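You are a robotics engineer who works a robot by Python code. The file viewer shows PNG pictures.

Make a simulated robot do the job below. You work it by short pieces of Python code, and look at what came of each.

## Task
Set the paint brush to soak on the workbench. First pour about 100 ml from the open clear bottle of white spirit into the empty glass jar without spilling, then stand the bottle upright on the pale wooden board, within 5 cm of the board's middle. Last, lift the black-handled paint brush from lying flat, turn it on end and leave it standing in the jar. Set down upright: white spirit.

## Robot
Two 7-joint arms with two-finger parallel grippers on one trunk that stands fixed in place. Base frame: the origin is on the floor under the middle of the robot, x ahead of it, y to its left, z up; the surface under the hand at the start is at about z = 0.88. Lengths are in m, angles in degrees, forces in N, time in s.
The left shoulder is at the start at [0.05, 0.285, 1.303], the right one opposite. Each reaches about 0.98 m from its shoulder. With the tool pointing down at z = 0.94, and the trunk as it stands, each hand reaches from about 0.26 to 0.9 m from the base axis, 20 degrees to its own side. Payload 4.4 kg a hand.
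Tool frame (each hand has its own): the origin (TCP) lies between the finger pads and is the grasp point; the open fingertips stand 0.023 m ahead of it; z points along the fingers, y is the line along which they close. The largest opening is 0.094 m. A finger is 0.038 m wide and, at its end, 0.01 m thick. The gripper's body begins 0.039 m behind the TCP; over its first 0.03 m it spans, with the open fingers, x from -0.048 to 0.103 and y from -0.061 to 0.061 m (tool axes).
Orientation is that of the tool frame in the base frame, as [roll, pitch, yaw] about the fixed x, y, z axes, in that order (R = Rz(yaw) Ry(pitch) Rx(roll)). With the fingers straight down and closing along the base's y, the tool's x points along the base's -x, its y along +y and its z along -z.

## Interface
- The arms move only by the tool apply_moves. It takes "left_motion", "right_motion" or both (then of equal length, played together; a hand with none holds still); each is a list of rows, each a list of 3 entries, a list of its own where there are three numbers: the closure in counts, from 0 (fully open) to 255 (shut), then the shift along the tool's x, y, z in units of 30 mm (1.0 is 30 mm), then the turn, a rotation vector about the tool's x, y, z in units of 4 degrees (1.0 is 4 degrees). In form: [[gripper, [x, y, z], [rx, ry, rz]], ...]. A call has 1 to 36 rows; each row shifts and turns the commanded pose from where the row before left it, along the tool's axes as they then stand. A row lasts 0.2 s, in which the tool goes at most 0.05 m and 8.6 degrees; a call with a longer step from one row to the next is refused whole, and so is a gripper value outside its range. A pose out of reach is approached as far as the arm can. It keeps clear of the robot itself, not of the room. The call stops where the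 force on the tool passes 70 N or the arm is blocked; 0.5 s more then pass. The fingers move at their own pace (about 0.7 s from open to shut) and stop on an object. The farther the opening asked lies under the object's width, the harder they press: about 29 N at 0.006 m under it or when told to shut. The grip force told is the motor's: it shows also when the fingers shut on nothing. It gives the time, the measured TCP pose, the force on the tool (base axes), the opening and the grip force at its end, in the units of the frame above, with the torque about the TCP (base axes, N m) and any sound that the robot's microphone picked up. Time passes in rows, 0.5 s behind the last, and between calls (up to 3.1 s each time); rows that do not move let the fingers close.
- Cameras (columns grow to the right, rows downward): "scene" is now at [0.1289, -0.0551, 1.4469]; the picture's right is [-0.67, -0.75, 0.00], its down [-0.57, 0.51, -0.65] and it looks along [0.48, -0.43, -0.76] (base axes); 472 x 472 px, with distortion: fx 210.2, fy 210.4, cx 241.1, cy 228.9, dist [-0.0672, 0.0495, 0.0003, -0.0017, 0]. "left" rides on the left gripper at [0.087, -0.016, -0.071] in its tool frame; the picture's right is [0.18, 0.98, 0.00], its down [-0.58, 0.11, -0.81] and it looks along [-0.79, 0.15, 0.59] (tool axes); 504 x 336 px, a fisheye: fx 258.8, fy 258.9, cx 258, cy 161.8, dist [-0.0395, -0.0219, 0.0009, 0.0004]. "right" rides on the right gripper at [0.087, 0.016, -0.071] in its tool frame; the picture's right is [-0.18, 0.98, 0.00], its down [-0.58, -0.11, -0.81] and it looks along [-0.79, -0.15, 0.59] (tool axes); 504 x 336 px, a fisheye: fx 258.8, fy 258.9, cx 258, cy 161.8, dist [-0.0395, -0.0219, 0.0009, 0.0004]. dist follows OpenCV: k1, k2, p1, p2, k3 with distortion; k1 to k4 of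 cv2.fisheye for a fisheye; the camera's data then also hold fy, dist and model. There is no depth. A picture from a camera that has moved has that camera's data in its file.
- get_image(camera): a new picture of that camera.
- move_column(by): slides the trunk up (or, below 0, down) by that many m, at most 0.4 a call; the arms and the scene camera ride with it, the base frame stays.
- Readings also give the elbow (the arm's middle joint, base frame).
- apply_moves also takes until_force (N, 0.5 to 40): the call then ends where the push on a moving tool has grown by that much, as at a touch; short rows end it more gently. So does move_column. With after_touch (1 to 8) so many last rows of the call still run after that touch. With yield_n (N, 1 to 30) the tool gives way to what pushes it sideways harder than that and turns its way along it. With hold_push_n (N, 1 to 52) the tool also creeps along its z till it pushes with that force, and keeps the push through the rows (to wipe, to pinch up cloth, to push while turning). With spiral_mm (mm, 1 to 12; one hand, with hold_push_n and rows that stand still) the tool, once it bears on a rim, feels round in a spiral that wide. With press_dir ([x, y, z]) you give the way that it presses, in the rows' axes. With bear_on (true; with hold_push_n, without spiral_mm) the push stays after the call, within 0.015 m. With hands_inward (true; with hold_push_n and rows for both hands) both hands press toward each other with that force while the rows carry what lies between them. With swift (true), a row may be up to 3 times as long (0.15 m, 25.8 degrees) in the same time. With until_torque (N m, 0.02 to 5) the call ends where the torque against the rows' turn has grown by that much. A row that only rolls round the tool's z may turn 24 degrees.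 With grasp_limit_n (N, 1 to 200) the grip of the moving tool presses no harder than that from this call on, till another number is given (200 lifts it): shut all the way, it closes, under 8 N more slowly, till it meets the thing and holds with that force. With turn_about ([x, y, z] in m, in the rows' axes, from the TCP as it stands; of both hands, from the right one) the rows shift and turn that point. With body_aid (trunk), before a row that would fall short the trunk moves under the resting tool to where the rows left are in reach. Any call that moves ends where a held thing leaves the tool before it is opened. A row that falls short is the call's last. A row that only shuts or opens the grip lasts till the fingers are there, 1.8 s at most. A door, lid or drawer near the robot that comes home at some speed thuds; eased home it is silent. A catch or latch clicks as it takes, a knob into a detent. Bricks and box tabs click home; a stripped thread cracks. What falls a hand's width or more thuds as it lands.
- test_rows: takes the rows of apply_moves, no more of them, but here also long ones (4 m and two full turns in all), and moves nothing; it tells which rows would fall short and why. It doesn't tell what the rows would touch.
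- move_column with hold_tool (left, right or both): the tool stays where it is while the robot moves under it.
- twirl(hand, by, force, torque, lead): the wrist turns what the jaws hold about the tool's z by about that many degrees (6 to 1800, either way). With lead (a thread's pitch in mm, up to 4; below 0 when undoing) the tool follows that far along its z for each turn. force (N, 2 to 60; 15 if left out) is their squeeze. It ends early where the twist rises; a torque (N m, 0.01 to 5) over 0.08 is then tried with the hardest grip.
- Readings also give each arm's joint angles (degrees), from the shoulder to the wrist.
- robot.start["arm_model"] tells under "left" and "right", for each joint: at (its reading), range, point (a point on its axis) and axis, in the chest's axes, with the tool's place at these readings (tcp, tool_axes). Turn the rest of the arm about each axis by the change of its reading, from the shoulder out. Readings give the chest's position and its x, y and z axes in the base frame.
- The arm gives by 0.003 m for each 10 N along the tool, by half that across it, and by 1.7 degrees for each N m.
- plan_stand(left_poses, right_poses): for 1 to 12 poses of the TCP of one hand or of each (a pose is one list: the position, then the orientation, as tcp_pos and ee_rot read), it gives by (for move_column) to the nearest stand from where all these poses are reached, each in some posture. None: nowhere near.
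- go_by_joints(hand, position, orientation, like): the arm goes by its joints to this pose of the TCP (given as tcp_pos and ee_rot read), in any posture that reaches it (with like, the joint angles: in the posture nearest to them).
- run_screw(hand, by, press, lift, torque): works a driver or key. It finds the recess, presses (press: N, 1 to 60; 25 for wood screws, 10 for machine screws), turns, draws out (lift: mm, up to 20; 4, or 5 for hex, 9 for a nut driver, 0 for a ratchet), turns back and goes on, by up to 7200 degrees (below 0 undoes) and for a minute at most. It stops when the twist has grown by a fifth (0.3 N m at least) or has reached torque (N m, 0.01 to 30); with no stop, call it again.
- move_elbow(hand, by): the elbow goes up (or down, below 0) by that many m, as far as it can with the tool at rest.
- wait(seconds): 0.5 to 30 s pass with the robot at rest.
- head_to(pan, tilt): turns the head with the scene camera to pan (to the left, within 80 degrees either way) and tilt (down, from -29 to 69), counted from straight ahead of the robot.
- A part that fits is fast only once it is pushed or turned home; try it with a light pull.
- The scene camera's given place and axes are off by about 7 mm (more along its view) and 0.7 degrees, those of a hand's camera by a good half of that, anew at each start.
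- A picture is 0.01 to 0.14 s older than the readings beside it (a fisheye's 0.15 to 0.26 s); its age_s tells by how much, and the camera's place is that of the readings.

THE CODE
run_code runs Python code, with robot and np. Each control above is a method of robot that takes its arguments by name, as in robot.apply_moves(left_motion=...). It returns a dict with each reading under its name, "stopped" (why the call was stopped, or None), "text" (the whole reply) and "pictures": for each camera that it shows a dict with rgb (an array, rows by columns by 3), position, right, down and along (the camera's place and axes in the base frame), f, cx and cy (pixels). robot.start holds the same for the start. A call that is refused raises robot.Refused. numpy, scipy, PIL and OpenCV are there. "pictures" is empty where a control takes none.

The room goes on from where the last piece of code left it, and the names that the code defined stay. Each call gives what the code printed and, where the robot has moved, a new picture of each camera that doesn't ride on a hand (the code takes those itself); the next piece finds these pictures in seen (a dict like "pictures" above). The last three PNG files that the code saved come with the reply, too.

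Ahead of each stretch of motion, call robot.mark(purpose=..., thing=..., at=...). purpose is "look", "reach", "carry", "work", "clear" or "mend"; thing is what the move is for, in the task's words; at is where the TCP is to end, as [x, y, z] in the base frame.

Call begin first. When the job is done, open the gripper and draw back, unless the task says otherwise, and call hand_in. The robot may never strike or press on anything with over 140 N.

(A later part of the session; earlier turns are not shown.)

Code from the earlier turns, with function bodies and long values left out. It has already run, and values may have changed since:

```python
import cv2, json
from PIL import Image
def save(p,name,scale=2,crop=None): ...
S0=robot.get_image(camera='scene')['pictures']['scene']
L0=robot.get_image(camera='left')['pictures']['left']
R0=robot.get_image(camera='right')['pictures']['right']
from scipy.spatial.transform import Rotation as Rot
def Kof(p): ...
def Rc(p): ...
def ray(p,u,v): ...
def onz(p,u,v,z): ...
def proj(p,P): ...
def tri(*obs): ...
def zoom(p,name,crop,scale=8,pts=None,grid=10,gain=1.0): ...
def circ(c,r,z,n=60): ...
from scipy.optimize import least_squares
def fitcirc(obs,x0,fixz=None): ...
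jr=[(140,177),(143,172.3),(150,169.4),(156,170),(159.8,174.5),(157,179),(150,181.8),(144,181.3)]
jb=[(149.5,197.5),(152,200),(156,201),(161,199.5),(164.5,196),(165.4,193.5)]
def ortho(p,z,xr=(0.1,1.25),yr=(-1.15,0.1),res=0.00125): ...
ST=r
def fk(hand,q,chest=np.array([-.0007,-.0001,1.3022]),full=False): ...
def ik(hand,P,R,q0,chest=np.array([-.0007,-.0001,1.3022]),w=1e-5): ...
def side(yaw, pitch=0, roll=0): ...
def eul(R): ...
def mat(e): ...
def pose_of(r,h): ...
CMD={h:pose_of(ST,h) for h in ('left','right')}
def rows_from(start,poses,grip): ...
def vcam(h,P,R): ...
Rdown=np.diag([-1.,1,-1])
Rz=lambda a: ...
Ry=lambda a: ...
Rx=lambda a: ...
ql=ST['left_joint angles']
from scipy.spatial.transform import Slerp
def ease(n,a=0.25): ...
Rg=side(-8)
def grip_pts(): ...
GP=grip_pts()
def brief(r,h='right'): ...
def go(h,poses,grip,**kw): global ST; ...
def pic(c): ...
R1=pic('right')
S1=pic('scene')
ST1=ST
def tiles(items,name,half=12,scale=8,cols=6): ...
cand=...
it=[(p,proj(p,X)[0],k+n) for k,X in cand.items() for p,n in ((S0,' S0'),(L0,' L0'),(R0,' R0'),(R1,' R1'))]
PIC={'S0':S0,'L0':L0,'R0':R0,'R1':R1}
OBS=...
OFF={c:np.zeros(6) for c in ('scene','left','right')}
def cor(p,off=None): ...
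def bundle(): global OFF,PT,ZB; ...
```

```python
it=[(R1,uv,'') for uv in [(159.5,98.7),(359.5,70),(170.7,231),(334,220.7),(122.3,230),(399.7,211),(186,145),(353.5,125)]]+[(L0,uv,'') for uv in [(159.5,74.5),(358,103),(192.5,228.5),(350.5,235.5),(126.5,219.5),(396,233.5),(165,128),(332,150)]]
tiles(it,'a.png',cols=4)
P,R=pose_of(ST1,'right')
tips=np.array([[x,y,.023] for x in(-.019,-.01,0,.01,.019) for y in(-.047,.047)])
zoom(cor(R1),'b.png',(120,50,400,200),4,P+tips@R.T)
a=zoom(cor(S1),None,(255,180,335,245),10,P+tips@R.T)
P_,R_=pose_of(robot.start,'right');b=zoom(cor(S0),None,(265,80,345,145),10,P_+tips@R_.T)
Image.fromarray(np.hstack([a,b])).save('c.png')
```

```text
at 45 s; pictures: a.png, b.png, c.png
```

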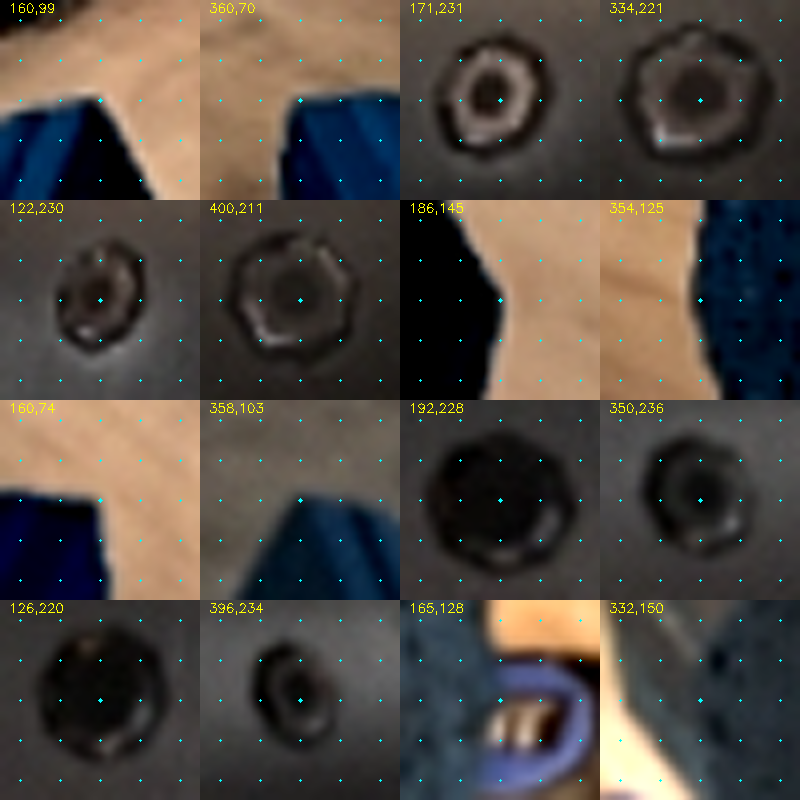

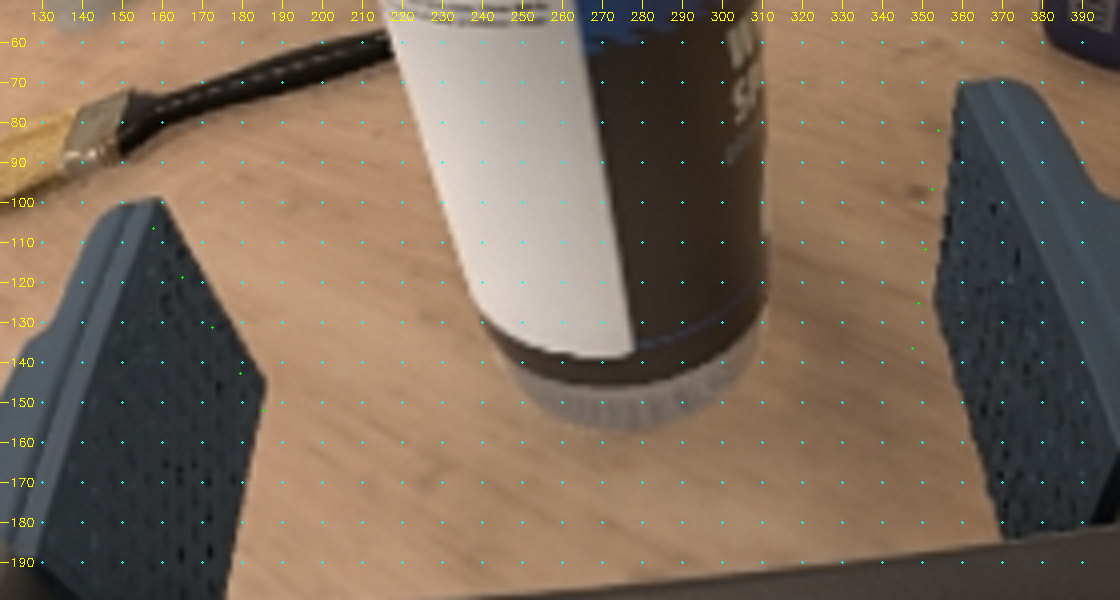

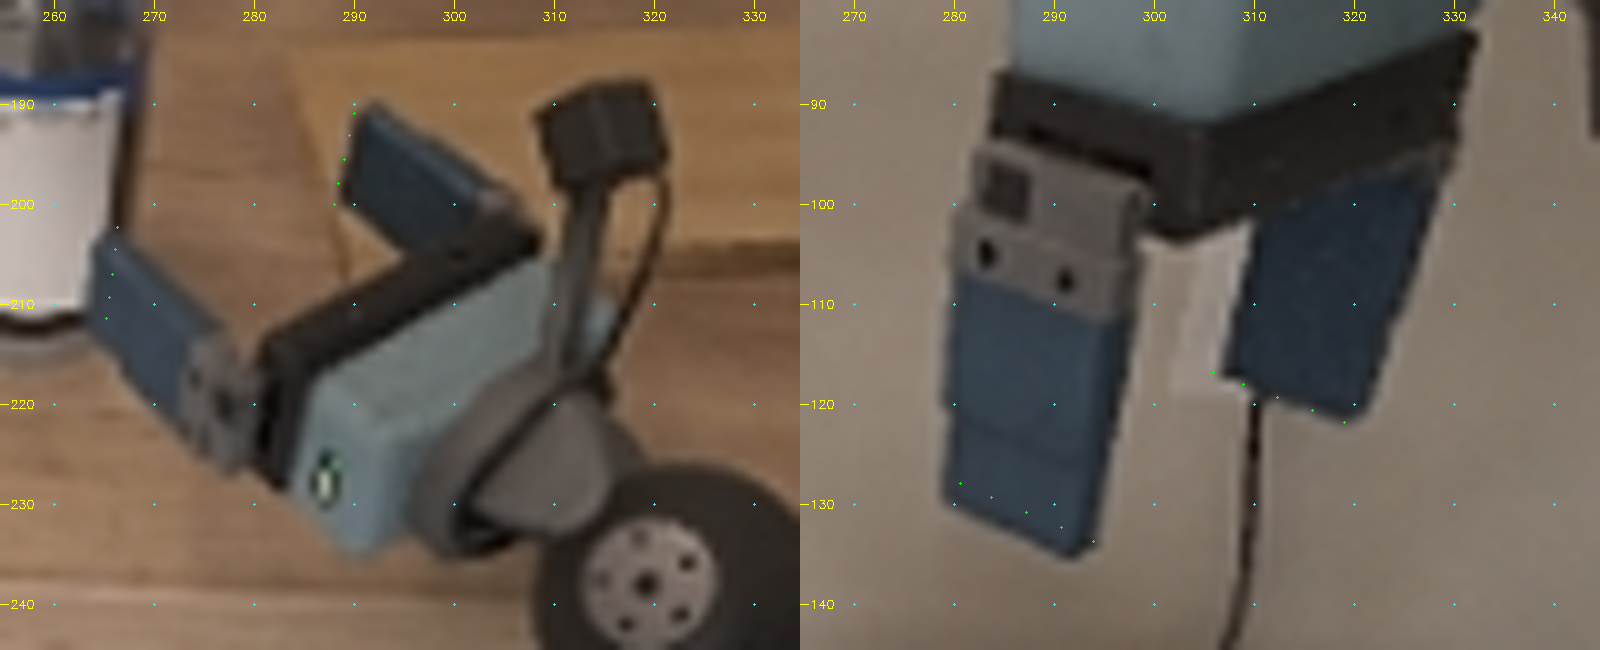

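```python
def nomR(s):
    al=np.array([-.793,-.149*s,.591]);rt=np.array([-.1845*s,.9828,0]);al/=np.linalg.norm(al);rt-=al*(rt@al);rt/=np.linalg.norm(rt);return np.array([rt,np.cross(al,rt),al]).T
NOM={'right':(np.array([.087,.016,-.071]),nomR(1)),'left':(np.array([.087,-.016,-.071]),nomR(-1))}
def toolcam(h):
    p=dict(R0 if h=='right' else L0);p['position']=NOM[h][0];p['right'],p['down'],p['along']=NOM[h][1].T;return p
def tool_from_pic(p):
    R=Rc(p)@NOM[p['cam']][1].T;R=Rot.from_matrix(R).as_matrix();return np.array(p['position'])-R@NOM[p['cam']][0],R
R1b=pic('right');print(R1['position'],R1b['position'],R1['along'],R1b['along'],tool_from_pic(R1b),pose_of(ST1,'right'))
g=lambda p:cv2.cvtColor(p['rgb'],cv2.COLOR_RGB2GRAY).astype(np.float32)[0:68,100:480]
print(cv2.phaseCorrelate(g(R1),g(R1b)))
KN=[(toolcam('right'),[.019,-.047,.023],(159.5,98.5)),(toolcam('right'),[.019,.047,.023],(359.3,70)),(toolcam('right'),[-.019,-.047,.023],(186.6,145)),(toolcam('right'),[-.019,.047,.023],(352.8,125)),
(toolcam('left'),[.019,-.047,.023],(159.8,74.3)),(toolcam('left'),[.019,.047,.023],(358,102.3))]
for pp,sp,uvs in ((R0,S0,[(320,122),(306.8,117.2)]),(R1,S1,[(290.3,190.7),(288.4,200)])):
    P,R=tool_from_pic(pp)
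    for x,uv in zip((.019,-.019),uvs):KN.append((sp,P+R@[x,-.047 if pp is R0 else .047,.023],uv))
def cor(p,off=None):
    o=(off or OFF)[p['cam']];q=dict(p);R=Rc(p);q['position']=np.array(p['position'])+R@o[:3]
    q['right'],q['down'],q['along']=(R@Rot.from_rotvec(o[3:6]).as_matrix()).T
    q['f']=p['f']*(1+o[6]);q['fy']=p['fy']*(1+o[6]);q['cx']=p['cx']+250*o[7];q['cy']=p['cy']+250*o[8];return q
def bundle(verbose=True):
    global OFF,ZB,PT
    names=list(OBS);X0=np.array([tri(*[(PIC[n],*uv) for n,uv in OBS[k][1].items()])[0] for k in names])
    def un(x): return {c:x[9*i:9*i+9] for i,c in enumerate(('scene','left','right'))},x[27],x[28:].reshape(-1,3)
    def res(x):
        off,z,X=un(x);C={n:cor(p,off) for n,p in PIC.items()};o=[]
        for k,Xk in zip(names,X):
            for n,uv in OBS[k][1].items():o+=list((proj(C[n],Xk)[0]-uv)/.4)
            if OBS[k][0]:o.append((Xk[2]-z)/.0003)
        for p,Xk,uv in KN:o+=list((proj(cor(p,off),Xk)[0]-uv)/(.6 if p['cam']=='scene' else 1.2))
        o+=list(off['scene']/[.004,.004,.007,.008,.008,.008,.004,.005,.005])
        for c in('left','right'):o+=list(off[c]/[.0025,.0025,.004,.008,.008,.008,.004,.005,.005])
        o.append((z-.88)/.004);return np.array(o)
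    s=least_squares(res,np.r_[np.zeros(27),.88,X0.ravel()],method='lm')
    OFF,ZB,X=un(s.x);PT=dict(zip(names,X))
    for c in OFF:print(c,OFF[c][:3],np.degrees(OFF[c][3:6]),OFF[c][6],OFF[c][7:]*250)
    print('z',ZB,'cost',s.cost)
    if verbose:
        for k in names:print(k,PT[k],{n:np.round(proj(cor(PIC[n]),PT[k])[0]-uv,1).tolist() for n,uv in OBS[k][1].items()})
        print([np.round(proj(cor(p),Xk)[0]-uv,1).tolist() for p,Xk,uv in KN])
bundle()
def fits():
    print('label top',fitcirc([(cor(R0),[(255.5,62),(281,41),(308,65),(281,85.5),(262,48),(301,50),(300,79),(262,79)]),(cor(R1),[(207,24),(220,30.7),(240,32),(260,30),(280,25),(300,17.3),(220,9.5),(240,1.5)])],[.51,-.474,.035,1.025]))
    print('label bot',fitcirc([(cor(R0),[(256,24),(263,15.5),(276,11.5),(288,14)]),(cor(R1),[(250,141),(260,145),(275,146.5),(290,143.7),(300,138.7),(308,131)])],[.51,-.474,.035,.9]))
    print('mouth',fitcirc([(cor(R0),[(274.3,112),(300.6,112),(287,123),(278,119.7),(297,119.7)]),(cor(S0),[(255.8,152),(265.4,152.4),(260.5,149.6),(260.5,155)])],[.51,-.474,.014,1.125]))
    print('jar rim',fitcirc([(cor(S0),jr),(cor(R1),[(116.5,25),(147.5,7.5),(133,19),(131,12.8)])],[.85,-.24,.038,.98]))
    print('jar base',fitcirc([(cor(S0),jb),(cor(R1),[(136,58),(143,57),(150,53),(159.5,45.5)])],[.85,-.24,.032],ZB))
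fits()
```

```text
[ 0.3256 -0.4672  1.086 ] [ 0.3256 -0.4672  1.086 ] [ 0.6108  0.0645 -0.7892] [ 0.6108  0.0645 -0.7892] (array([ 0.3987, -0.4613,  0.9994]), array([[-0.0062, -0.1385,  0.9903],
       [ 0.0015, -0.9904, -0.1385],
       [ 1.    ,  0.0006,  0.0063]])) (array([ 0.3974, -0.4605,  1.0003]), array([[-0.0069, -0.1374,  0.9905],
       [ 0.0013, -0.9905, -0.1374],
       [ 1.    ,  0.0004,  0.007 ]]))
((0.010921571945800679, -0.0030992959182185587), 0.9905643424502125)
scene [-0.0013 -0.0013  0.0054] [-0.0358 -0.043   0.1276] 0.003104408316380521 [ 1.2448 -0.7913]
left [ 0.     -0.0012  0.0015] [-0.2539 -0.0041  0.1956] 0.0009646212949233857 [-0.4789  0.0405]
right [-0.0004 -0.      0.0018] [-0.0112  0.4751 -1.1476] 0.00168392509604484 [ 1.31   -1.6853]
z 0.8756112243949487 cost 97.71201000410939
knot [ 0.7469 -0.0652  0.8757] {'S0': [0.4, 0.1], 'L0': [-0.2, 0.0], 'R0': [0.6, 1.5], 'R1': [0.6, 1.4]}
w1 [ 0.8026 -0.1166  0.8757] {'S0': [0.2, 0.0], 'L0': [-0.1, -0.1], 'R0': [0.1, 1.3], 'R1': [0.3, 1.2]}
w2 [ 0.9544 -0.3786  0.8757] {'L0': [0.3, 0.1], 'R0': [-0.3, -0.2]}
w3 [ 0.9346 -0.3034  0.8757] {'S0': [-0.0, -0.0], 'R0': [-0.0, 0.5], 'R1': [0.2, 0.8]}
w4 [ 0.3016 -0.5942  0.8757] {'S0': [-0.0, 0.8], 'R1': [0.1, -0.1]}
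k2 [ 0.5567 -0.575   0.8755] {'R0': [0.8, -0.6], 'R1': [0.5, -0.6]}
k3 [ 0.5674 -0.7261  0.8754] {'R0': [0.5, -1.3], 'R1': [0.6, -1.5]}
bc [ 0.5507 -0.6606  0.8853] {'S0': [-0.5, 0.0], 'R0': [0.4, 0.0], 'R1': [0.4, 0.0]}
b1 [ 0.6423 -0.6871  0.9541] {'R0': [-0.3, -0.1], 'R1': [-0.2, -0.0]}
b2 [ 0.636  -0.698   0.9525] {'R0': [-0.3, -0.1], 'R1': [-0.2, -0.0]}
y1 [ 0.5931 -0.762   0.9122] {'S0': [0.0, 0.2], 'R0': [-0.6, -0.3], 'R1': [-0.5, -0.2]}
y2 [ 0.5494 -0.8112  0.9098] {'S0': [0.1, 0.0], 'R0': [-0.6, -0.4], 'R1': [-0.5, -0.2]}
y3 [ 0.6147 -0.7839  0.9112] {'S0': [-0.1, -0.1], 'R0': [-0.7, -0.4], 'R1': [-0.6, -0.1]}
y4 [ 0.5691 -0.8318  0.9097] {'S0': [-0.2, 0.1], 'R0': [-0.8, -0.5], 'R1': [-0.6, -0.2]}
lt [ 0.4807 -0.4752  1.0071] {'R0': [0.1, -0.0], 'R1': [0.1, -0.0]}
lb [ 0.482  -0.4749  0.9092] {'R0': [1.2, -0.1], 'R1': [0.6, -0.1]}
tip [ 0.6948 -0.4229  0.8833] {'S0': [0.0, -0.1], 'R0': [-0.1, 0.4], 'L0': [0.1, -0.4]}
cap [ 1.0063 -0.4807  0.888 ] {'S0': [-0.0, -0.3], 'R0': [0.1, -0.6], 'L0': [-0.1, 0.4]}
ring [ 0.5186 -0.4749  1.096 ] {'S0': [-0.1, -0.1], 'R0': [-0.0, -0.1]}
bc2 [ 0.3654 -0.923   0.8721] {'S0': [-0.1, 0.0], 'R0': [-0.0, -0.0]}
[[-1.0, -0.6], [-2.2, 2.5], [-0.8, 1.0], [-2.2, 4.5], [0.1, -0.3], [-0.1, 0.4], [-0.1, -0.2], [-0.0, -0.4], [0.3, -0.2], [0.1, -0.4]]
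label top (array([ 0.5202, -0.4767,  0.0378,  1.016 ]), np.float64(0.6134167676667995))
label bot (array([ 0.5197, -0.4773,  0.0387,  0.8993]), np.float64(0.1588436894999548))
mouth (array([ 0.5192, -0.4749,  0.0146,  1.1185]), np.float64(0.19100434206178596))
jar rim (array([ 0.8575, -0.2391,  0.0383,  0.9734]), np.float64(0.4431620348750109))
jar base (array([ 0.8612, -0.2371,  0.033 ]), np.float64(0.5898227403191904))
at 45 s; pictures: none, as the robot has not moved
```

```python
for n,p in PIC.items():p['name']=n
for p,_,_ in KN[:6]:p['name']=None
S1['name']=None
def cor(p,off=None):
    off=off or OFF;o=off[p['cam']];q=dict(p);R=Rc(p);C=np.array(p['position'])
    if p.get('name') in off:
        e=off[p['name']];T=C-R@NOM[p['cam']][1].T@NOM[p['cam']][0];E=Rot.from_rotvec(e[3:]).as_matrix();C=T+E@(C-T)+e[:3];R=E@R
    q['position']=C+R@o[:3]
    q['right'],q['down'],q['along']=(R@Rot.from_rotvec(o[3:6]).as_matrix()).T
    q['f']=p['f']*(1+o[6]);q['fy']=p['fy']*(1+o[6]);q['cx']=p['cx']+250*o[7];q['cy']=p['cy']+250*o[8];return q
def bundle(verbose=True):
    global OFF,ZB,PT
    names=list(OBS);X0=np.array([tri(*[(PIC[n],*uv) for n,uv in OBS[k][1].items()])[0] for k in names])
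    hp=[n for n in PIC if n[0]!='S'];m=28+6*len(hp)
    def un(x):
        off={c:x[9*i:9*i+9] for i,c in enumerate(('scene','left','right'))}
        off.update({n:x[28+6*i:34+6*i] for i,n in enumerate(hp)});return off,x[27],x[m:].reshape(-1,3)
    def res(x):
        off,z,X=un(x);C={n:cor(p,off) for n,p in PIC.items()};o=[]
        for n in PIC:
            ii=[i for i,k in enumerate(names) if n in OBS[k][1]]
            if ii:o+=list(((proj(C[n],X[ii])-[OBS[names[i]][1][n] for i in ii])/.4).ravel())
        for k,Xk in zip(names,X):
            if OBS[k][0]:o.append((Xk[2]-z)/.0003)
        for p,Xk,uv in KN:o+=list((proj(cor(p,off),Xk)[0]-uv)/(.6 if p['cam']=='scene' else .8))
        o+=list(off['scene']/[.004,.004,.007,.008,.008,.008,.003,.003,.003])
        for c in('left','right'):o+=list(off[c]/[.0025,.0025,.004,.006,.006,.006,.003,.003,.003])
        for n in hp:o+=list(off[n]/[.0015,.0015,.0015,.007,.007,.007])
        o.append((z-.88)/.004);return np.array(o)
    s=least_squares(res,np.r_[np.zeros(27),.88,np.zeros(6*len(hp)),X0.ravel()],method='lm')
    OFF,ZB,X=un(s.x);PT=dict(zip(names,X))
    for c in OFF:print(c,OFF[c][:3],np.degrees(OFF[c][3:6]),OFF[c][6:7],OFF[c][7:]*250)
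    print('z',ZB,'cost',s.cost)
    if verbose:
        for k in names:print(k,PT[k],{n:np.round(proj(cor(PIC[n]),PT[k])[0]-uv,1).tolist() for n,uv in OBS[k][1].items()})
        print([np.round(proj(cor(p),Xk)[0]-uv,1).tolist() for p,Xk,uv in KN])
bundle();fits()
```

```text
scene [-0.0037 -0.0027  0.0049] [-0.2401 -0.1861  0.3183] [0.0012] [ 0.056  -0.2837]
left [ 0.0004 -0.0011  0.0017] [-0.2276 -0.0597  0.2555] [-0.0003] [ 0.0022 -0.0834]
right [-0.0016  0.0009  0.0028] [-0.2819  0.2008 -0.3214] [-0.0005] [ 0.1506 -0.1813]
L0 [0.     0.0003 0.0002] [ 0.1849 -0.3053 -0.1269] [] []
R0 [ 0.0002 -0.0003  0.    ] [ 0.202   0.1775 -0.0941] [] []
R1 [ 0.0002 -0.0005  0.0014] [-0.8087  0.0692  0.7172] [] []
z 0.87846305581323 cost 20.429611931756178
knot [ 0.7478 -0.0645  0.8785] {'S0': [0.2, 0.1], 'L0': [-0.0, 0.1], 'R0': [0.1, 0.1], 'R1': [-0.1, 0.1]}
w1 [ 0.8032 -0.1163  0.8784] {'S0': [0.0, 0.0], 'L0': [-0.0, -0.0], 'R0': [-0.1, 0.1], 'R1': [-0.2, -0.0]}
w2 [ 0.9533 -0.3796  0.8785] {'L0': [0.1, 0.1], 'R0': [-0.1, -0.1]}
w3 [ 0.9331 -0.3041  0.8785] {'S0': [0.0, -0.0], 'R0': [0.2, 0.0], 'R1': [0.2, 0.1]}
w4 [ 0.3018 -0.5939  0.8785] {'S0': [-0.0, 0.2], 'R1': [0.0, -0.0]}
k2 [ 0.5541 -0.5729  0.8784] {'R0': [0.2, -0.1], 'R1': [0.1, -0.1]}
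k3 [ 0.5638 -0.7219  0.8785] {'R0': [0.2, 0.1], 'R1': [0.1, 0.0]}
bc [ 0.5426 -0.653   0.8945] {'S0': [-0.2, -0.1], 'R0': [0.4, 0.1], 'R1': [0.3, 0.1]}
b1 [ 0.6327 -0.6804  0.9604] {'R0': [0.1, 0.0], 'R1': [0.1, 0.0]}
b2 [ 0.6261 -0.6907  0.9592] {'R0': [0.2, 0.1], 'R1': [0.1, 0.0]}
y1 [ 0.5815 -0.7496  0.9226] {'S0': [0.3, 0.3], 'R0': [-0.1, 0.1], 'R1': [-0.2, -0.1]}
y2 [ 0.5373 -0.7938  0.9228] {'S0': [0.2, 0.1], 'R0': [-0.0, 0.0], 'R1': [-0.1, -0.0]}
y3 [ 0.6017 -0.7702  0.9222] {'S0': [0.2, 0.0], 'R0': [-0.2, -0.1], 'R1': [-0.3, -0.0]}
y4 [ 0.5556 -0.813   0.9231] {'S0': [-0.0, 0.2], 'R0': [-0.2, -0.1], 'R1': [-0.1, -0.1]}
lt [ 0.4808 -0.4741  1.0077] {'R0': [-0.2, 0.0], 'R1': [-0.1, 0.0]}
lb [ 0.4813 -0.4738  0.9108] {'R0': [-0.0, 0.0], 'R1': [-0.0, 0.0]}
tip [ 0.6937 -0.4219  0.8854] {'S0': [-0.2, 0.0], 'R0': [-0.1, 0.2], 'L0': [-0.0, -0.3]}
cap [ 1.0064 -0.483   0.8884] {'S0': [0.0, -0.2], 'R0': [0.0, -0.3], 'L0': [-0.0, 0.2]}
ring [ 0.5186 -0.4752  1.0969] {'S0': [-0.2, -0.2], 'R0': [-0.0, -0.1]}
bc2 [ 0.3568 -0.8941  0.8902] {'S0': [-0.3, 0.0], 'R0': [-0.2, -0.1]}
[[0.0, -1.1], [-0.6, -0.8], [0.8, 0.7], [-0.2, 1.7], [0.1, -0.2], [-0.1, 0.2], [-0.2, -0.1], [-0.1, -0.3], [0.1, -0.1], [0.0, -0.3]]
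label top (array([ 0.5202, -0.4758,  0.0377,  1.0167]), np.float64(0.5903881083339575))
label bot (array([ 0.5177, -0.4762,  0.0375,  0.9007]), np.float64(0.2612057914588053))
mouth (array([ 0.5195, -0.4756,  0.0146,  1.1191]), np.float64(0.21296334502959896))
jar rim (array([ 0.8579, -0.2387,  0.0383,  0.9744]), np.float64(0.2959164299874539))
jar base (array([ 0.8583, -0.2375,  0.0337]), np.float64(0.35551255372238827))
at 45 s; pictures: none, as the robot has not moved
```

```python
B=np.array([.519,-.476]);Pg=np.r_[B,.98]-.006*Rg[:,2]
def line(a,b,n,ea=.3):
    sl=Slerp([0,1],Rot.from_matrix([a[1],b[1]]));return [(np.array(a[0])*(1-s)+np.array(b[0])*s,sl(min(s,1)).as_matrix()) for s in ease(n,ea)]
robot.mark(purpose='reach',thing='bottle of white spirit',at=Pg.tolist())
go('right',line(CMD['right'],(Pg,Rg),10),0);R2=pic('right');S2=pic('scene')
pts=np.vstack([circ(B,.0375,.9007),circ(B,.0375,1.0167),circ(B,.0146,1.119)])
zoom(cor(R2),'a.png',(0,0,504,336),2,pts,grid=50);zoom(cor(S2),'b.png',(225,135,315,225),10,pts)
```

```text
t 47.9 stop None {'tcp_pos': [0.513, -0.4747, 0.9809], 'ee_rot': [15.8, -89.7, 156.2], 'contact_force': [0.8, -0.5, 0.3], 'torque': [0.03, 0.0, 0.0], 'grip_width': 0.094, 'grasp_force': 0.0, 'joint angles': [-8.5, -2.3, 27.1, 115.2, -127.7, 24.6, -47.6], 'elbow': [0.0057, -0.2767, 0.8869], "joints allow a turn about the tool's z of": [0.0, -170.0]} [-0.0008, -0.0001, 1.302] []
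err [-0.0001  0.0005  0.0009] [-0.1211 -0.2745 -0.    ]
at 48 s; pictures: scene, a.png, b.png
```

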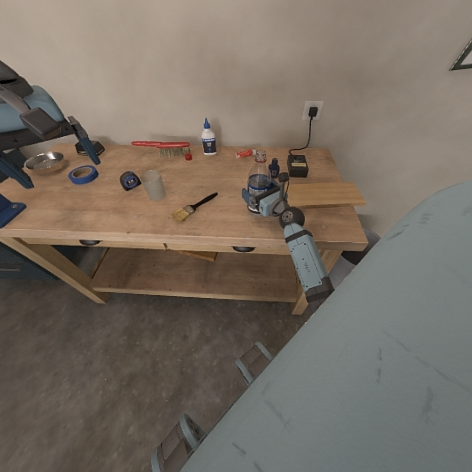

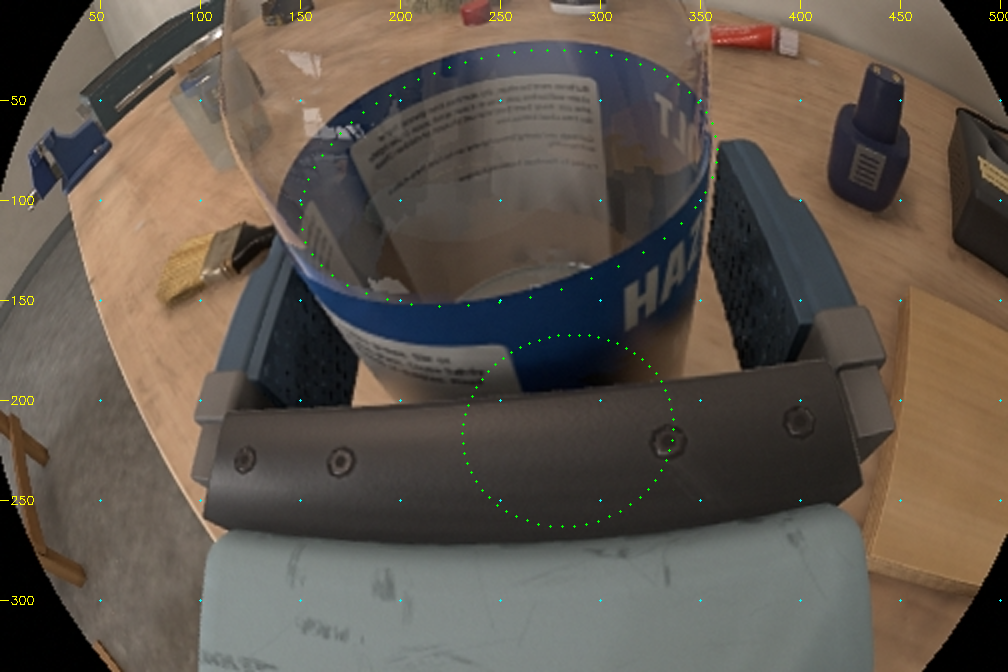

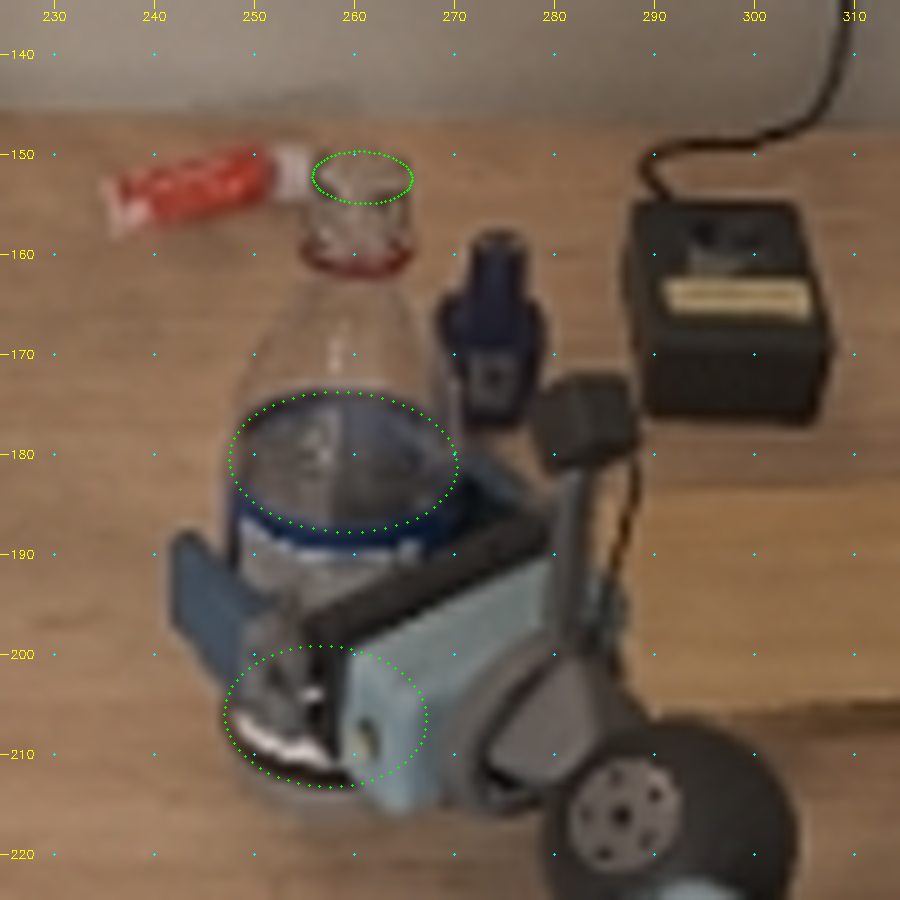

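```python
R2['name']=None;S2['name']=None
zoom(cor(R2),'a.png',(100,0,370,200),4,gain=1.5)
def oncyl(p,u,v,c,r,far=True):
    d=ray(p,u,v);o=np.array(p['position']);f=o[:2]-c;a=d[:2]@d[:2];b=2*f@d[:2];cc=f@f-r*r;t=(-b+(1 if far else -1)*np.sqrt(max(0,b*b-4*a*c.size*0-4*a*cc)))/(2*a);return o+t*d
Bc=np.array([.5197,-.474])
for uv in [(228,149),(250,137),(278,131),(295,132)]:print(oncyl(cor(R2),*uv,Bc,.037))
for uv in [(266,55.5),(277,58.7),(290,56)]:print(oncyl(cor(R0),*uv,B,.037))
Pg2=Pg+.0018*np.array([.139,.99,0])
robot.mark(purpose='reach',thing='bottle of white spirit',at=Pg2.tolist())
go('right',[(Pg2,Rg)]*6,255,grasp_limit_n=20);R3=pic('right');S3=pic('scene');ST3=ST
zoom(cor(R3),'b.png',(100,0,370,200),4,gain=1.5)
```

```text
[ 0.5483 -0.4505  0.9438]
[ 0.5557 -0.4654  0.9422]
[ 0.5553 -0.484   0.9424]
[ 0.5506 -0.4943  0.9432]
[ 0.5473 -0.4998  0.938 ]
[ 0.5555 -0.4822  0.9404]
[ 0.5521 -0.4596  0.9421]
t 49.5 stop None {'tcp_pos': [0.5124, -0.4729, 0.9802], 'ee_rot': [10.5, -89.6, 161.5], 'contact_force': [0.4, -0.6, 0.7], 'mean force': [0.08, -0.17, 0.22], 'torque': [0.05, 0.01, -0.01], 'grip_width': 0.0701, 'grasp_force': 15.8, 'joint angles': [-8.5, -2.5, 27.1, 115.3, -127.9, 24.7, -47.6], 'elbow': [0.0068, -0.2764, 0.8868], "joints allow a turn about the tool's z of": [0.0, -170.0]} [-0.0007, -0.0001, 1.302] []
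err [-0.0009  0.0005  0.0002] [-0.1269 -0.3793 -0.    ]
at 50 s; pictures: scene, a.png, b.png
```

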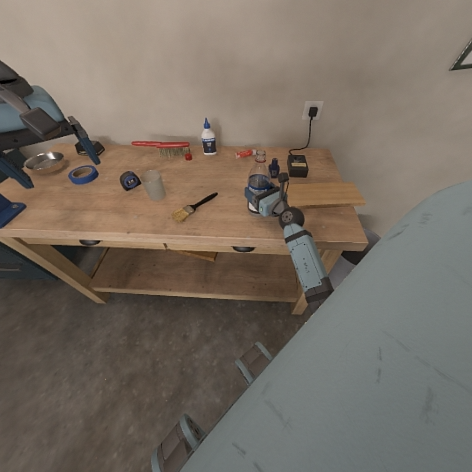

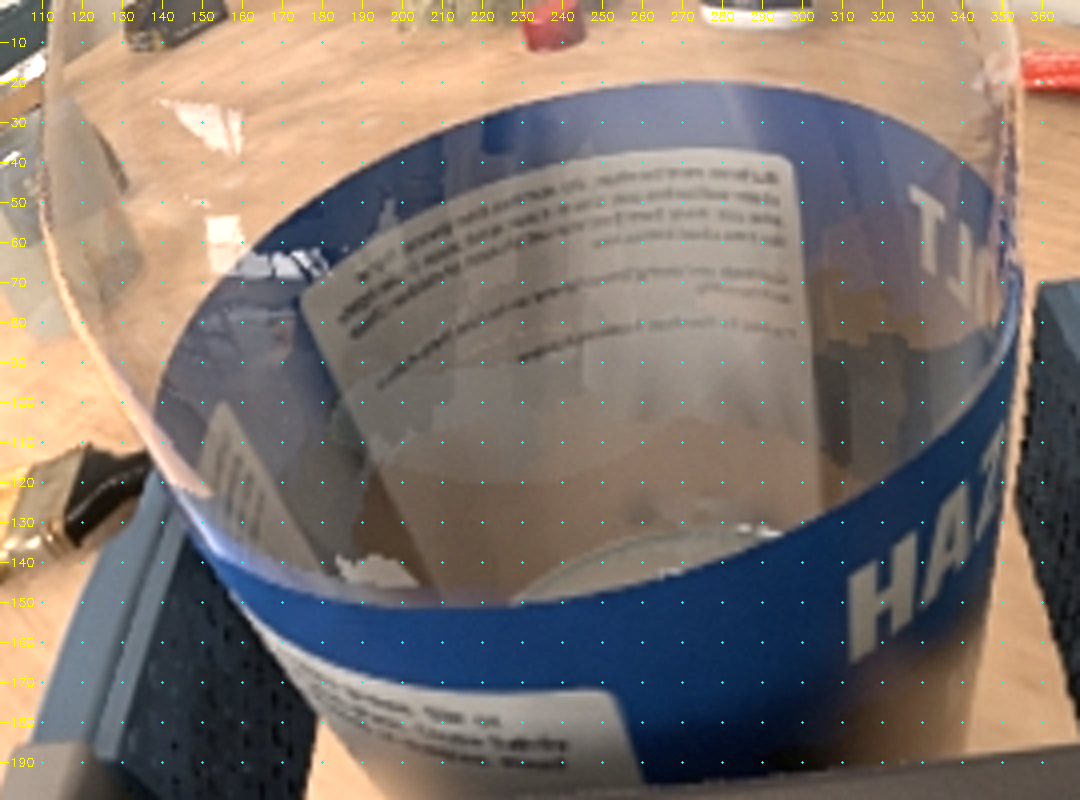

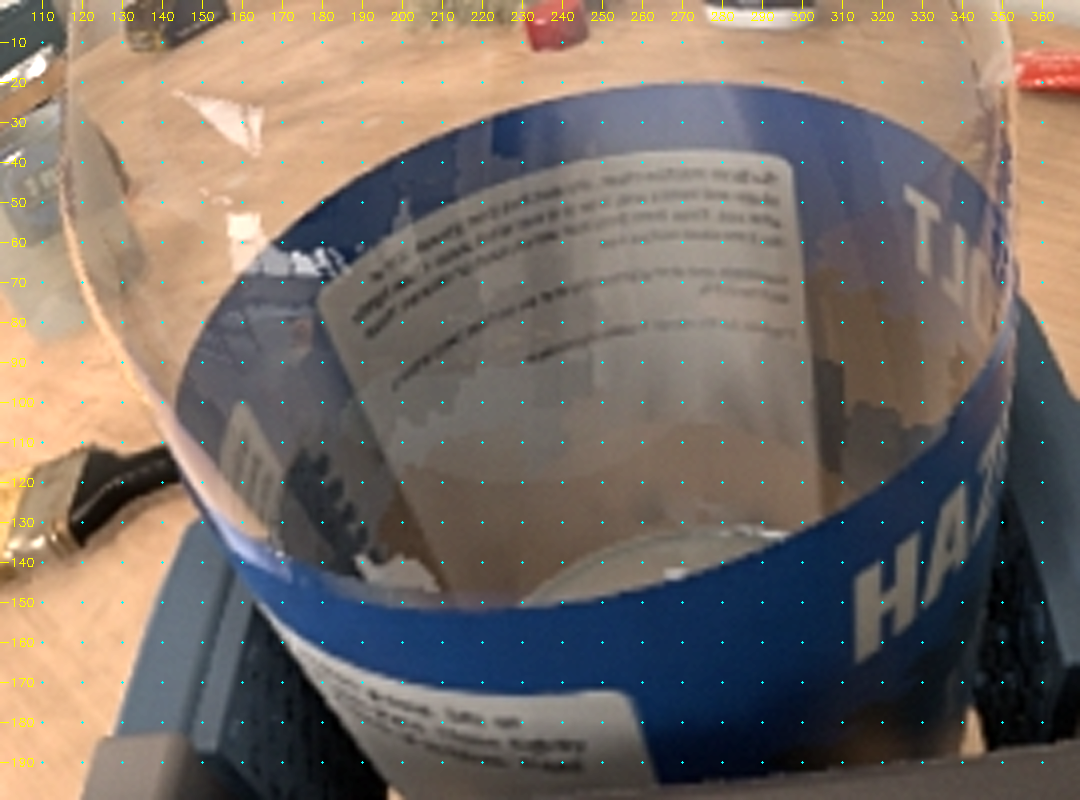

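```python
J=np.array([.858,-.238])
az,el,d,pit,yw=-42,28,.30,20,-40
v=np.array([np.cos(np.radians(az))*np.cos(np.radians(el)),np.sin(np.radians(az))*np.cos(np.radians(el)),-np.sin(np.radians(el))])
C=np.r_[J,.94]-d*v;RL=Rz(yw)@Ry(-pit)@Rdown;PL=C-RL@NOM['left'][0]
q,e=ik('left',PL,RL,ql);print(PL,C,np.round(q),round(e,4))
print(proj(vcam('left',PL,RL),[np.r_[J,.88],np.r_[J,.975],np.r_[J,1.02],[.85,-.30,1.01],[.85,-.40,1.02]]), proj(S0,[PL,PL+RL@[0,-.06,.02]]))
G=PL+GP@RL.T;print(G.min(0),G.max(0))
lp=line(CMD['left'],(PL,RL),12)
print(robot.test_rows(left_motion=rows_from(CMD['left'],lp,0))['text'])
zoom(dict(vcam('left',PL,RL),rgb=L0['rgb']),'a.png',(0,0,504,336),2,np.vstack([circ(J,.038,.975),circ(J,.034,.879),[[.858,y,1.01] for y in np.arange(-.25,-.4,-.005)]]),grid=50)
```

```text
[ 0.7527 -0.1167  1.0439] [ 0.6612 -0.0608  1.0808] [  79.   -5.  -86.   49. -106.   67. -165.] 0.0
[[223.4473  64.6205]
 [212.7676 133.2954]
 [207.7833 173.2799]
 [165.8577 166.6466]
 [123.7999 178.4397]] [[120.3659 187.9681]
 [142.5749 190.7867]]
[ 0.5895 -0.1881  1.0158] [0.8202 0.035  1.1737]
every row is in reach
at 50 s; pictures: scene, a.png
```

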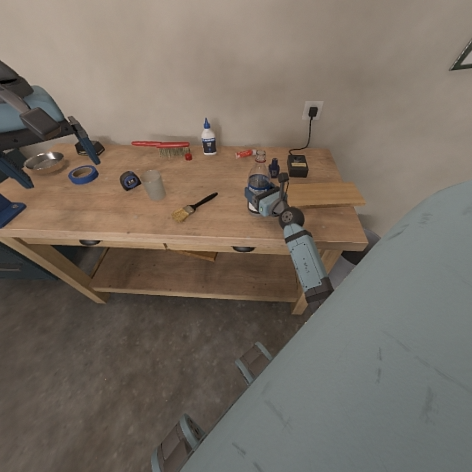

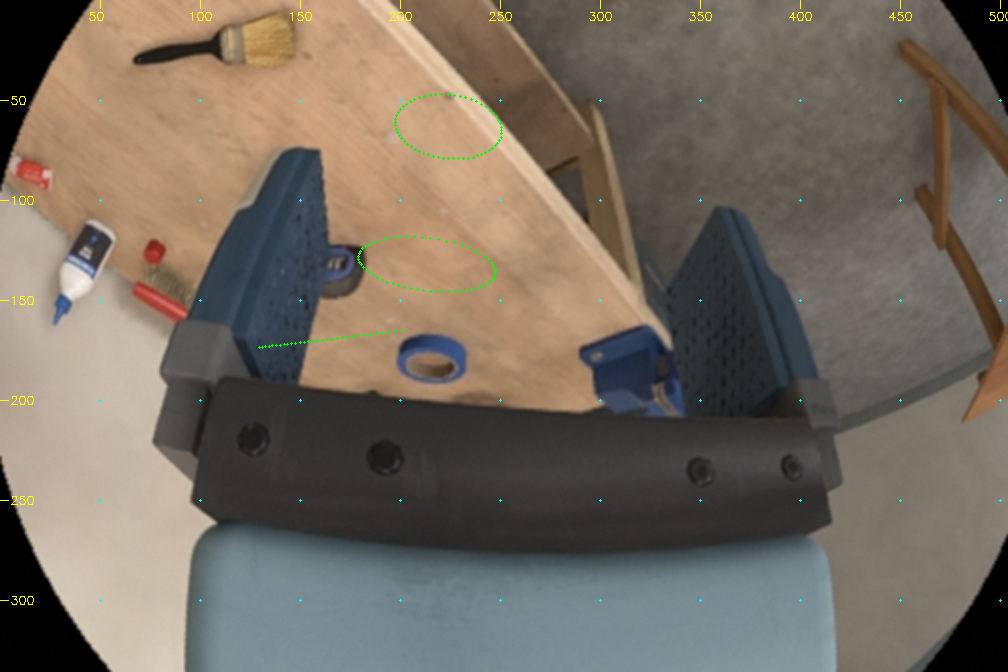

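```python
az,el,d,pit,yw=-43,28,.325,25,-44
v=np.array([np.cos(np.radians(az))*np.cos(np.radians(el)),np.sin(np.radians(az))*np.cos(np.radians(el)),-np.sin(np.radians(el))])
C=np.r_[J,.94]-d*v;RL=Rz(yw)@Ry(-pit)@Rdown;PL=C-RL@NOM['left'][0]
q,e=ik('left',PL,RL,ql);print(PL,C,np.round(q),round(e,4))
lp=line(CMD['left'],(PL,RL),12)
t=robot.test_rows(left_motion=rows_from(CMD['left'],lp,0))['text'];print(t)
if t.startswith('every'):
    robot.mark(purpose='look',thing='glass jar',at=PL.tolist())
    go('left',lp,0);L1=pic('left');L1['name']='L1';brief(ST)
    zoom(cor(L1),'a.png',(0,0,504,336),2,grid=50)
    zoom(cor(L1),'b.png',(170,10,300,150),7)
```

```text
[ 0.7376 -0.1064  1.065 ] [ 0.6481 -0.0423  1.0926] [  79.    1.  -86.   60. -108.   64. -164.] 0.0
every row is in reach
t 52.3 stop None {'tcp_pos': [0.7389, -0.1052, 1.0635], 'ee_rot': [-179.9, 25.1, 135.9], 'contact_force': [-0.6, 0.3, -1.0], 'torque': [-0.01, -0.02, 0.05], 'grip_width': 0.0944, 'grasp_force': 0.2, 'joint angles': [79.8, 1.1, -86.3, 59.8, -107.2, 63.8, -163.9], 'elbow': [0.4669, 0.2732, 1.2298], "joints allow a turn about the tool's z of": [10.0, -360.0]} [-0.0007, -0.0001, 1.3017] []
err [ 0.0013  0.0012 -0.0015] [-0.1346 -0.0089 -0.1423]
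t 52.3 stop None {'tcp_pos': [0.5123, -0.4727, 0.9802], 'ee_rot': [14.4, -89.8, 157.8], 'contact_force': [-0.4, -0.2, -0.7], 'torque': [0.03, -0.01, -0.02], 'grip_width': 0.0702, 'grasp_force': 16.0, 'joint angles': [-8.5, -2.6, 27.1, 115.4, -128.0, 24.8, -47.6], 'elbow': [0.0049, -0.2753, 0.8835]} [-0.0007, -0.0001, 1.3017] []
at 52 s; pictures: scene, a.png, b.png
```

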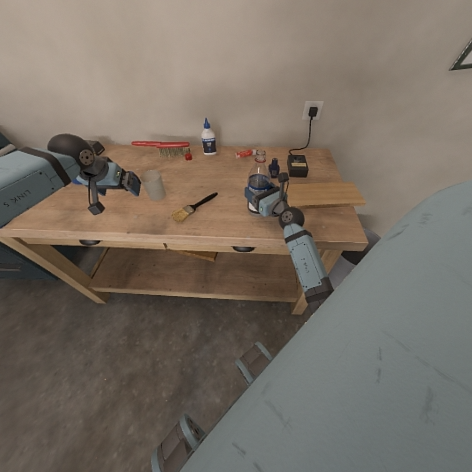

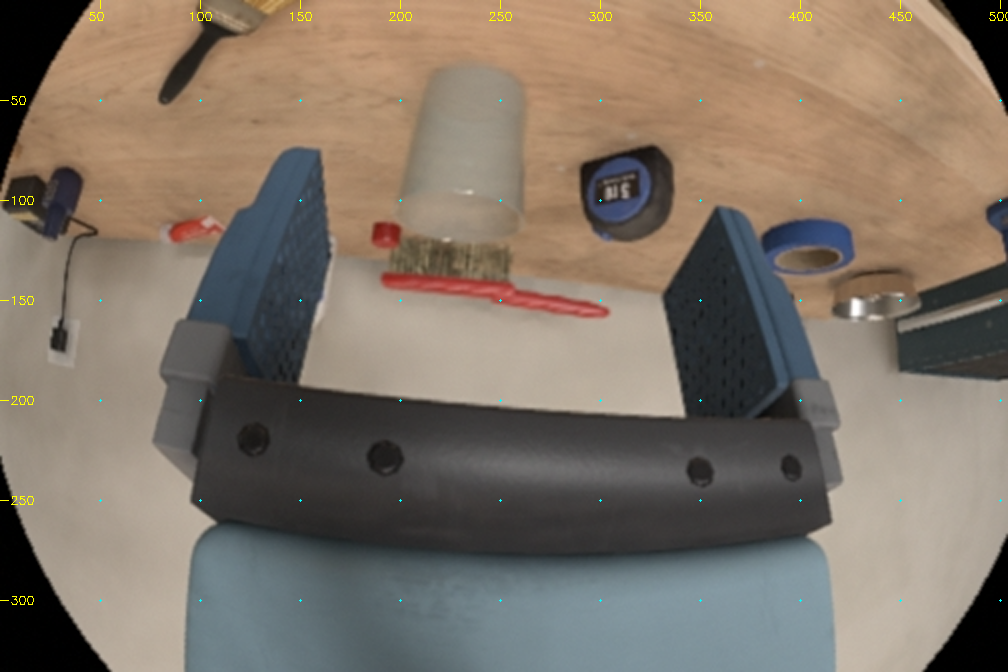

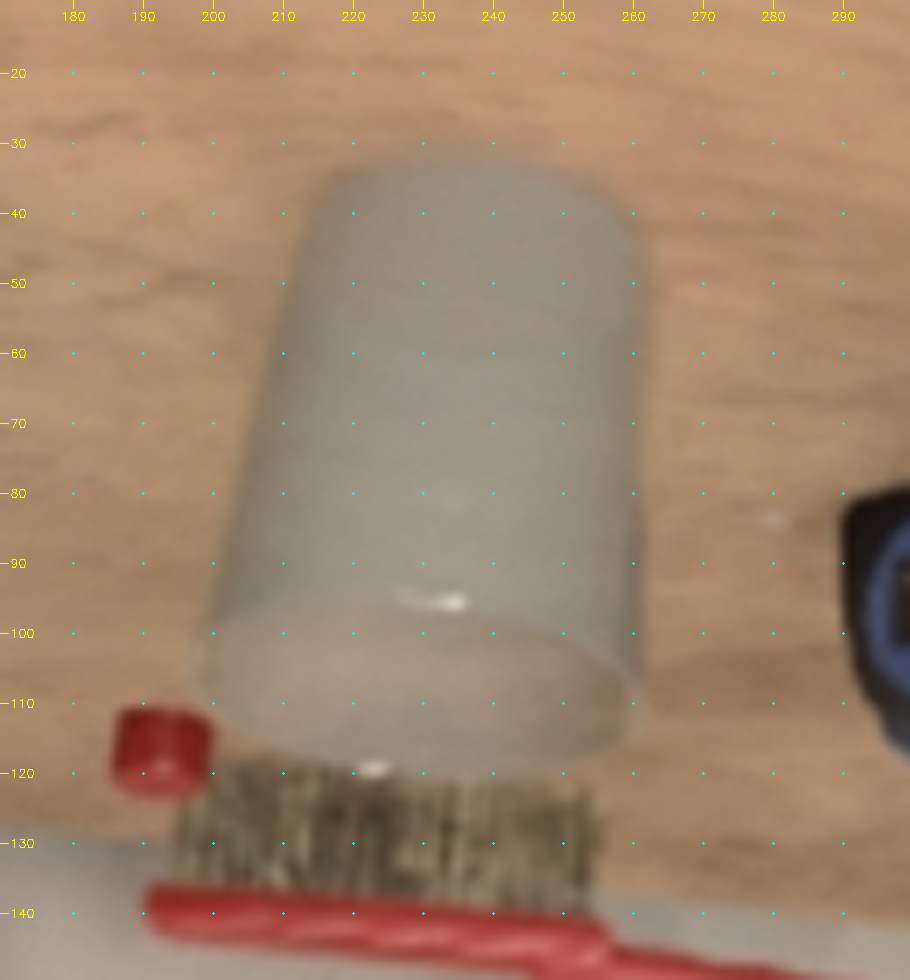

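```python
def avgpic(c,n=6):
    ps=[pic(c) for _ in range(n)];p=dict(ps[-1]);p['f32']=np.mean([q['rgb'].astype(np.float32) for q in ps],0);p['rgb']=p['f32'].round().astype(np.uint8);p['name']='L1' if c=='left' else None;return p
L1=avgpic('left');S3=avgpic('scene')
PIC['L1']=L1
OBS['cap'][1]['L1']=(192.7,117.2);OBS['tip'][1]['L1']=(81.3,51)
OBS['jrim']=(0,{'S0':(150,175.6),'L1':(229.7,107.8),'R1':(132,16.1)})
bundle(False)
jl=[(197.3,105),(205,98),(220,95),(234,95.5),(250,100),(262,110),(255,117),(240,120.5),(223,120),(205,114)]
print('jar rim',fitcirc([(cor(S0),jr),(cor(R1),[(116.5,25),(147.5,7.5),(133,19),(131,12.8)]),(cor(L1),jl)],[.85,-.24,.038,.98]))
print('jar base',fitcirc([(cor(S0),jb),(cor(L1),[(213.5,40),(220,33),(237,30),(252,34.5),(261,43)])],[.85,-.24,.032],ZB))
pts=np.vstack([circ(J,.038,.975),circ(J,.033,.88),circ(J,.033,.915)])
zoom(cor(L1),'a.png',(170,10,300,150),7,pts)
prof=[(0,.030),(.006,.035),(.02,.0372),(.15,.0372),(.165,.036),(.18,.031),(.195,.022),(.208,.0145),(.24,.014)]
sd=np.array([.733,.68,0]);pts=[np.r_[B,.8785+h]+s*sd*np.interp(h,*np.array(prof).T) for h in np.arange(0,.2401,.005) for s in(-1,1)]
a=zoom(cor(S3),None,(240,140,280,200),16,pts,gain=1.3);b=zoom(cor(S3),None,(240,140,280,200),16,gain=1.3,grid=0);Image.fromarray(np.hstack([a,b])).save('b.png')
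print(robot.get_image(camera='left').keys())
```

```text
scene [-0.0042 -0.0027  0.0047] [-0.2502 -0.1465  0.3117] [0.0014] [ 0.0255 -0.3059]
left [ 0.0002 -0.0011  0.0016] [-0.255  -0.0093  0.3361] [-0.0009] [ 0.0332 -0.1096]
right [-0.0016  0.0009  0.0027] [-0.2893  0.1966 -0.3221] [-0.0001] [ 0.136  -0.2004]
L0 [0.0003 0.0002 0.0001] [ 0.1305 -0.2818 -0.1846] [] []
R0 [ 0.0003 -0.0003  0.    ] [ 0.1619  0.2334 -0.1194] [] []
R1 [ 0.0003 -0.0007  0.0012] [-0.825   0.1488  0.6751] [] []
L1 [-0.0004  0.0002  0.0008] [ 0.1493 -0.1788  0.0947] [] []
z 0.8773362857752218 cost 22.83316793660052
jar rim (array([ 0.8611, -0.2383,  0.0387,  0.9727]), np.float64(0.34378342694175545))
jar base (array([ 0.8587, -0.2371,  0.0326]), np.float64(0.3163777112192014))
dict_keys(['stopped', 'text', 'taken', 'pictures'])
at 52 s; pictures: a.png, b.png
```

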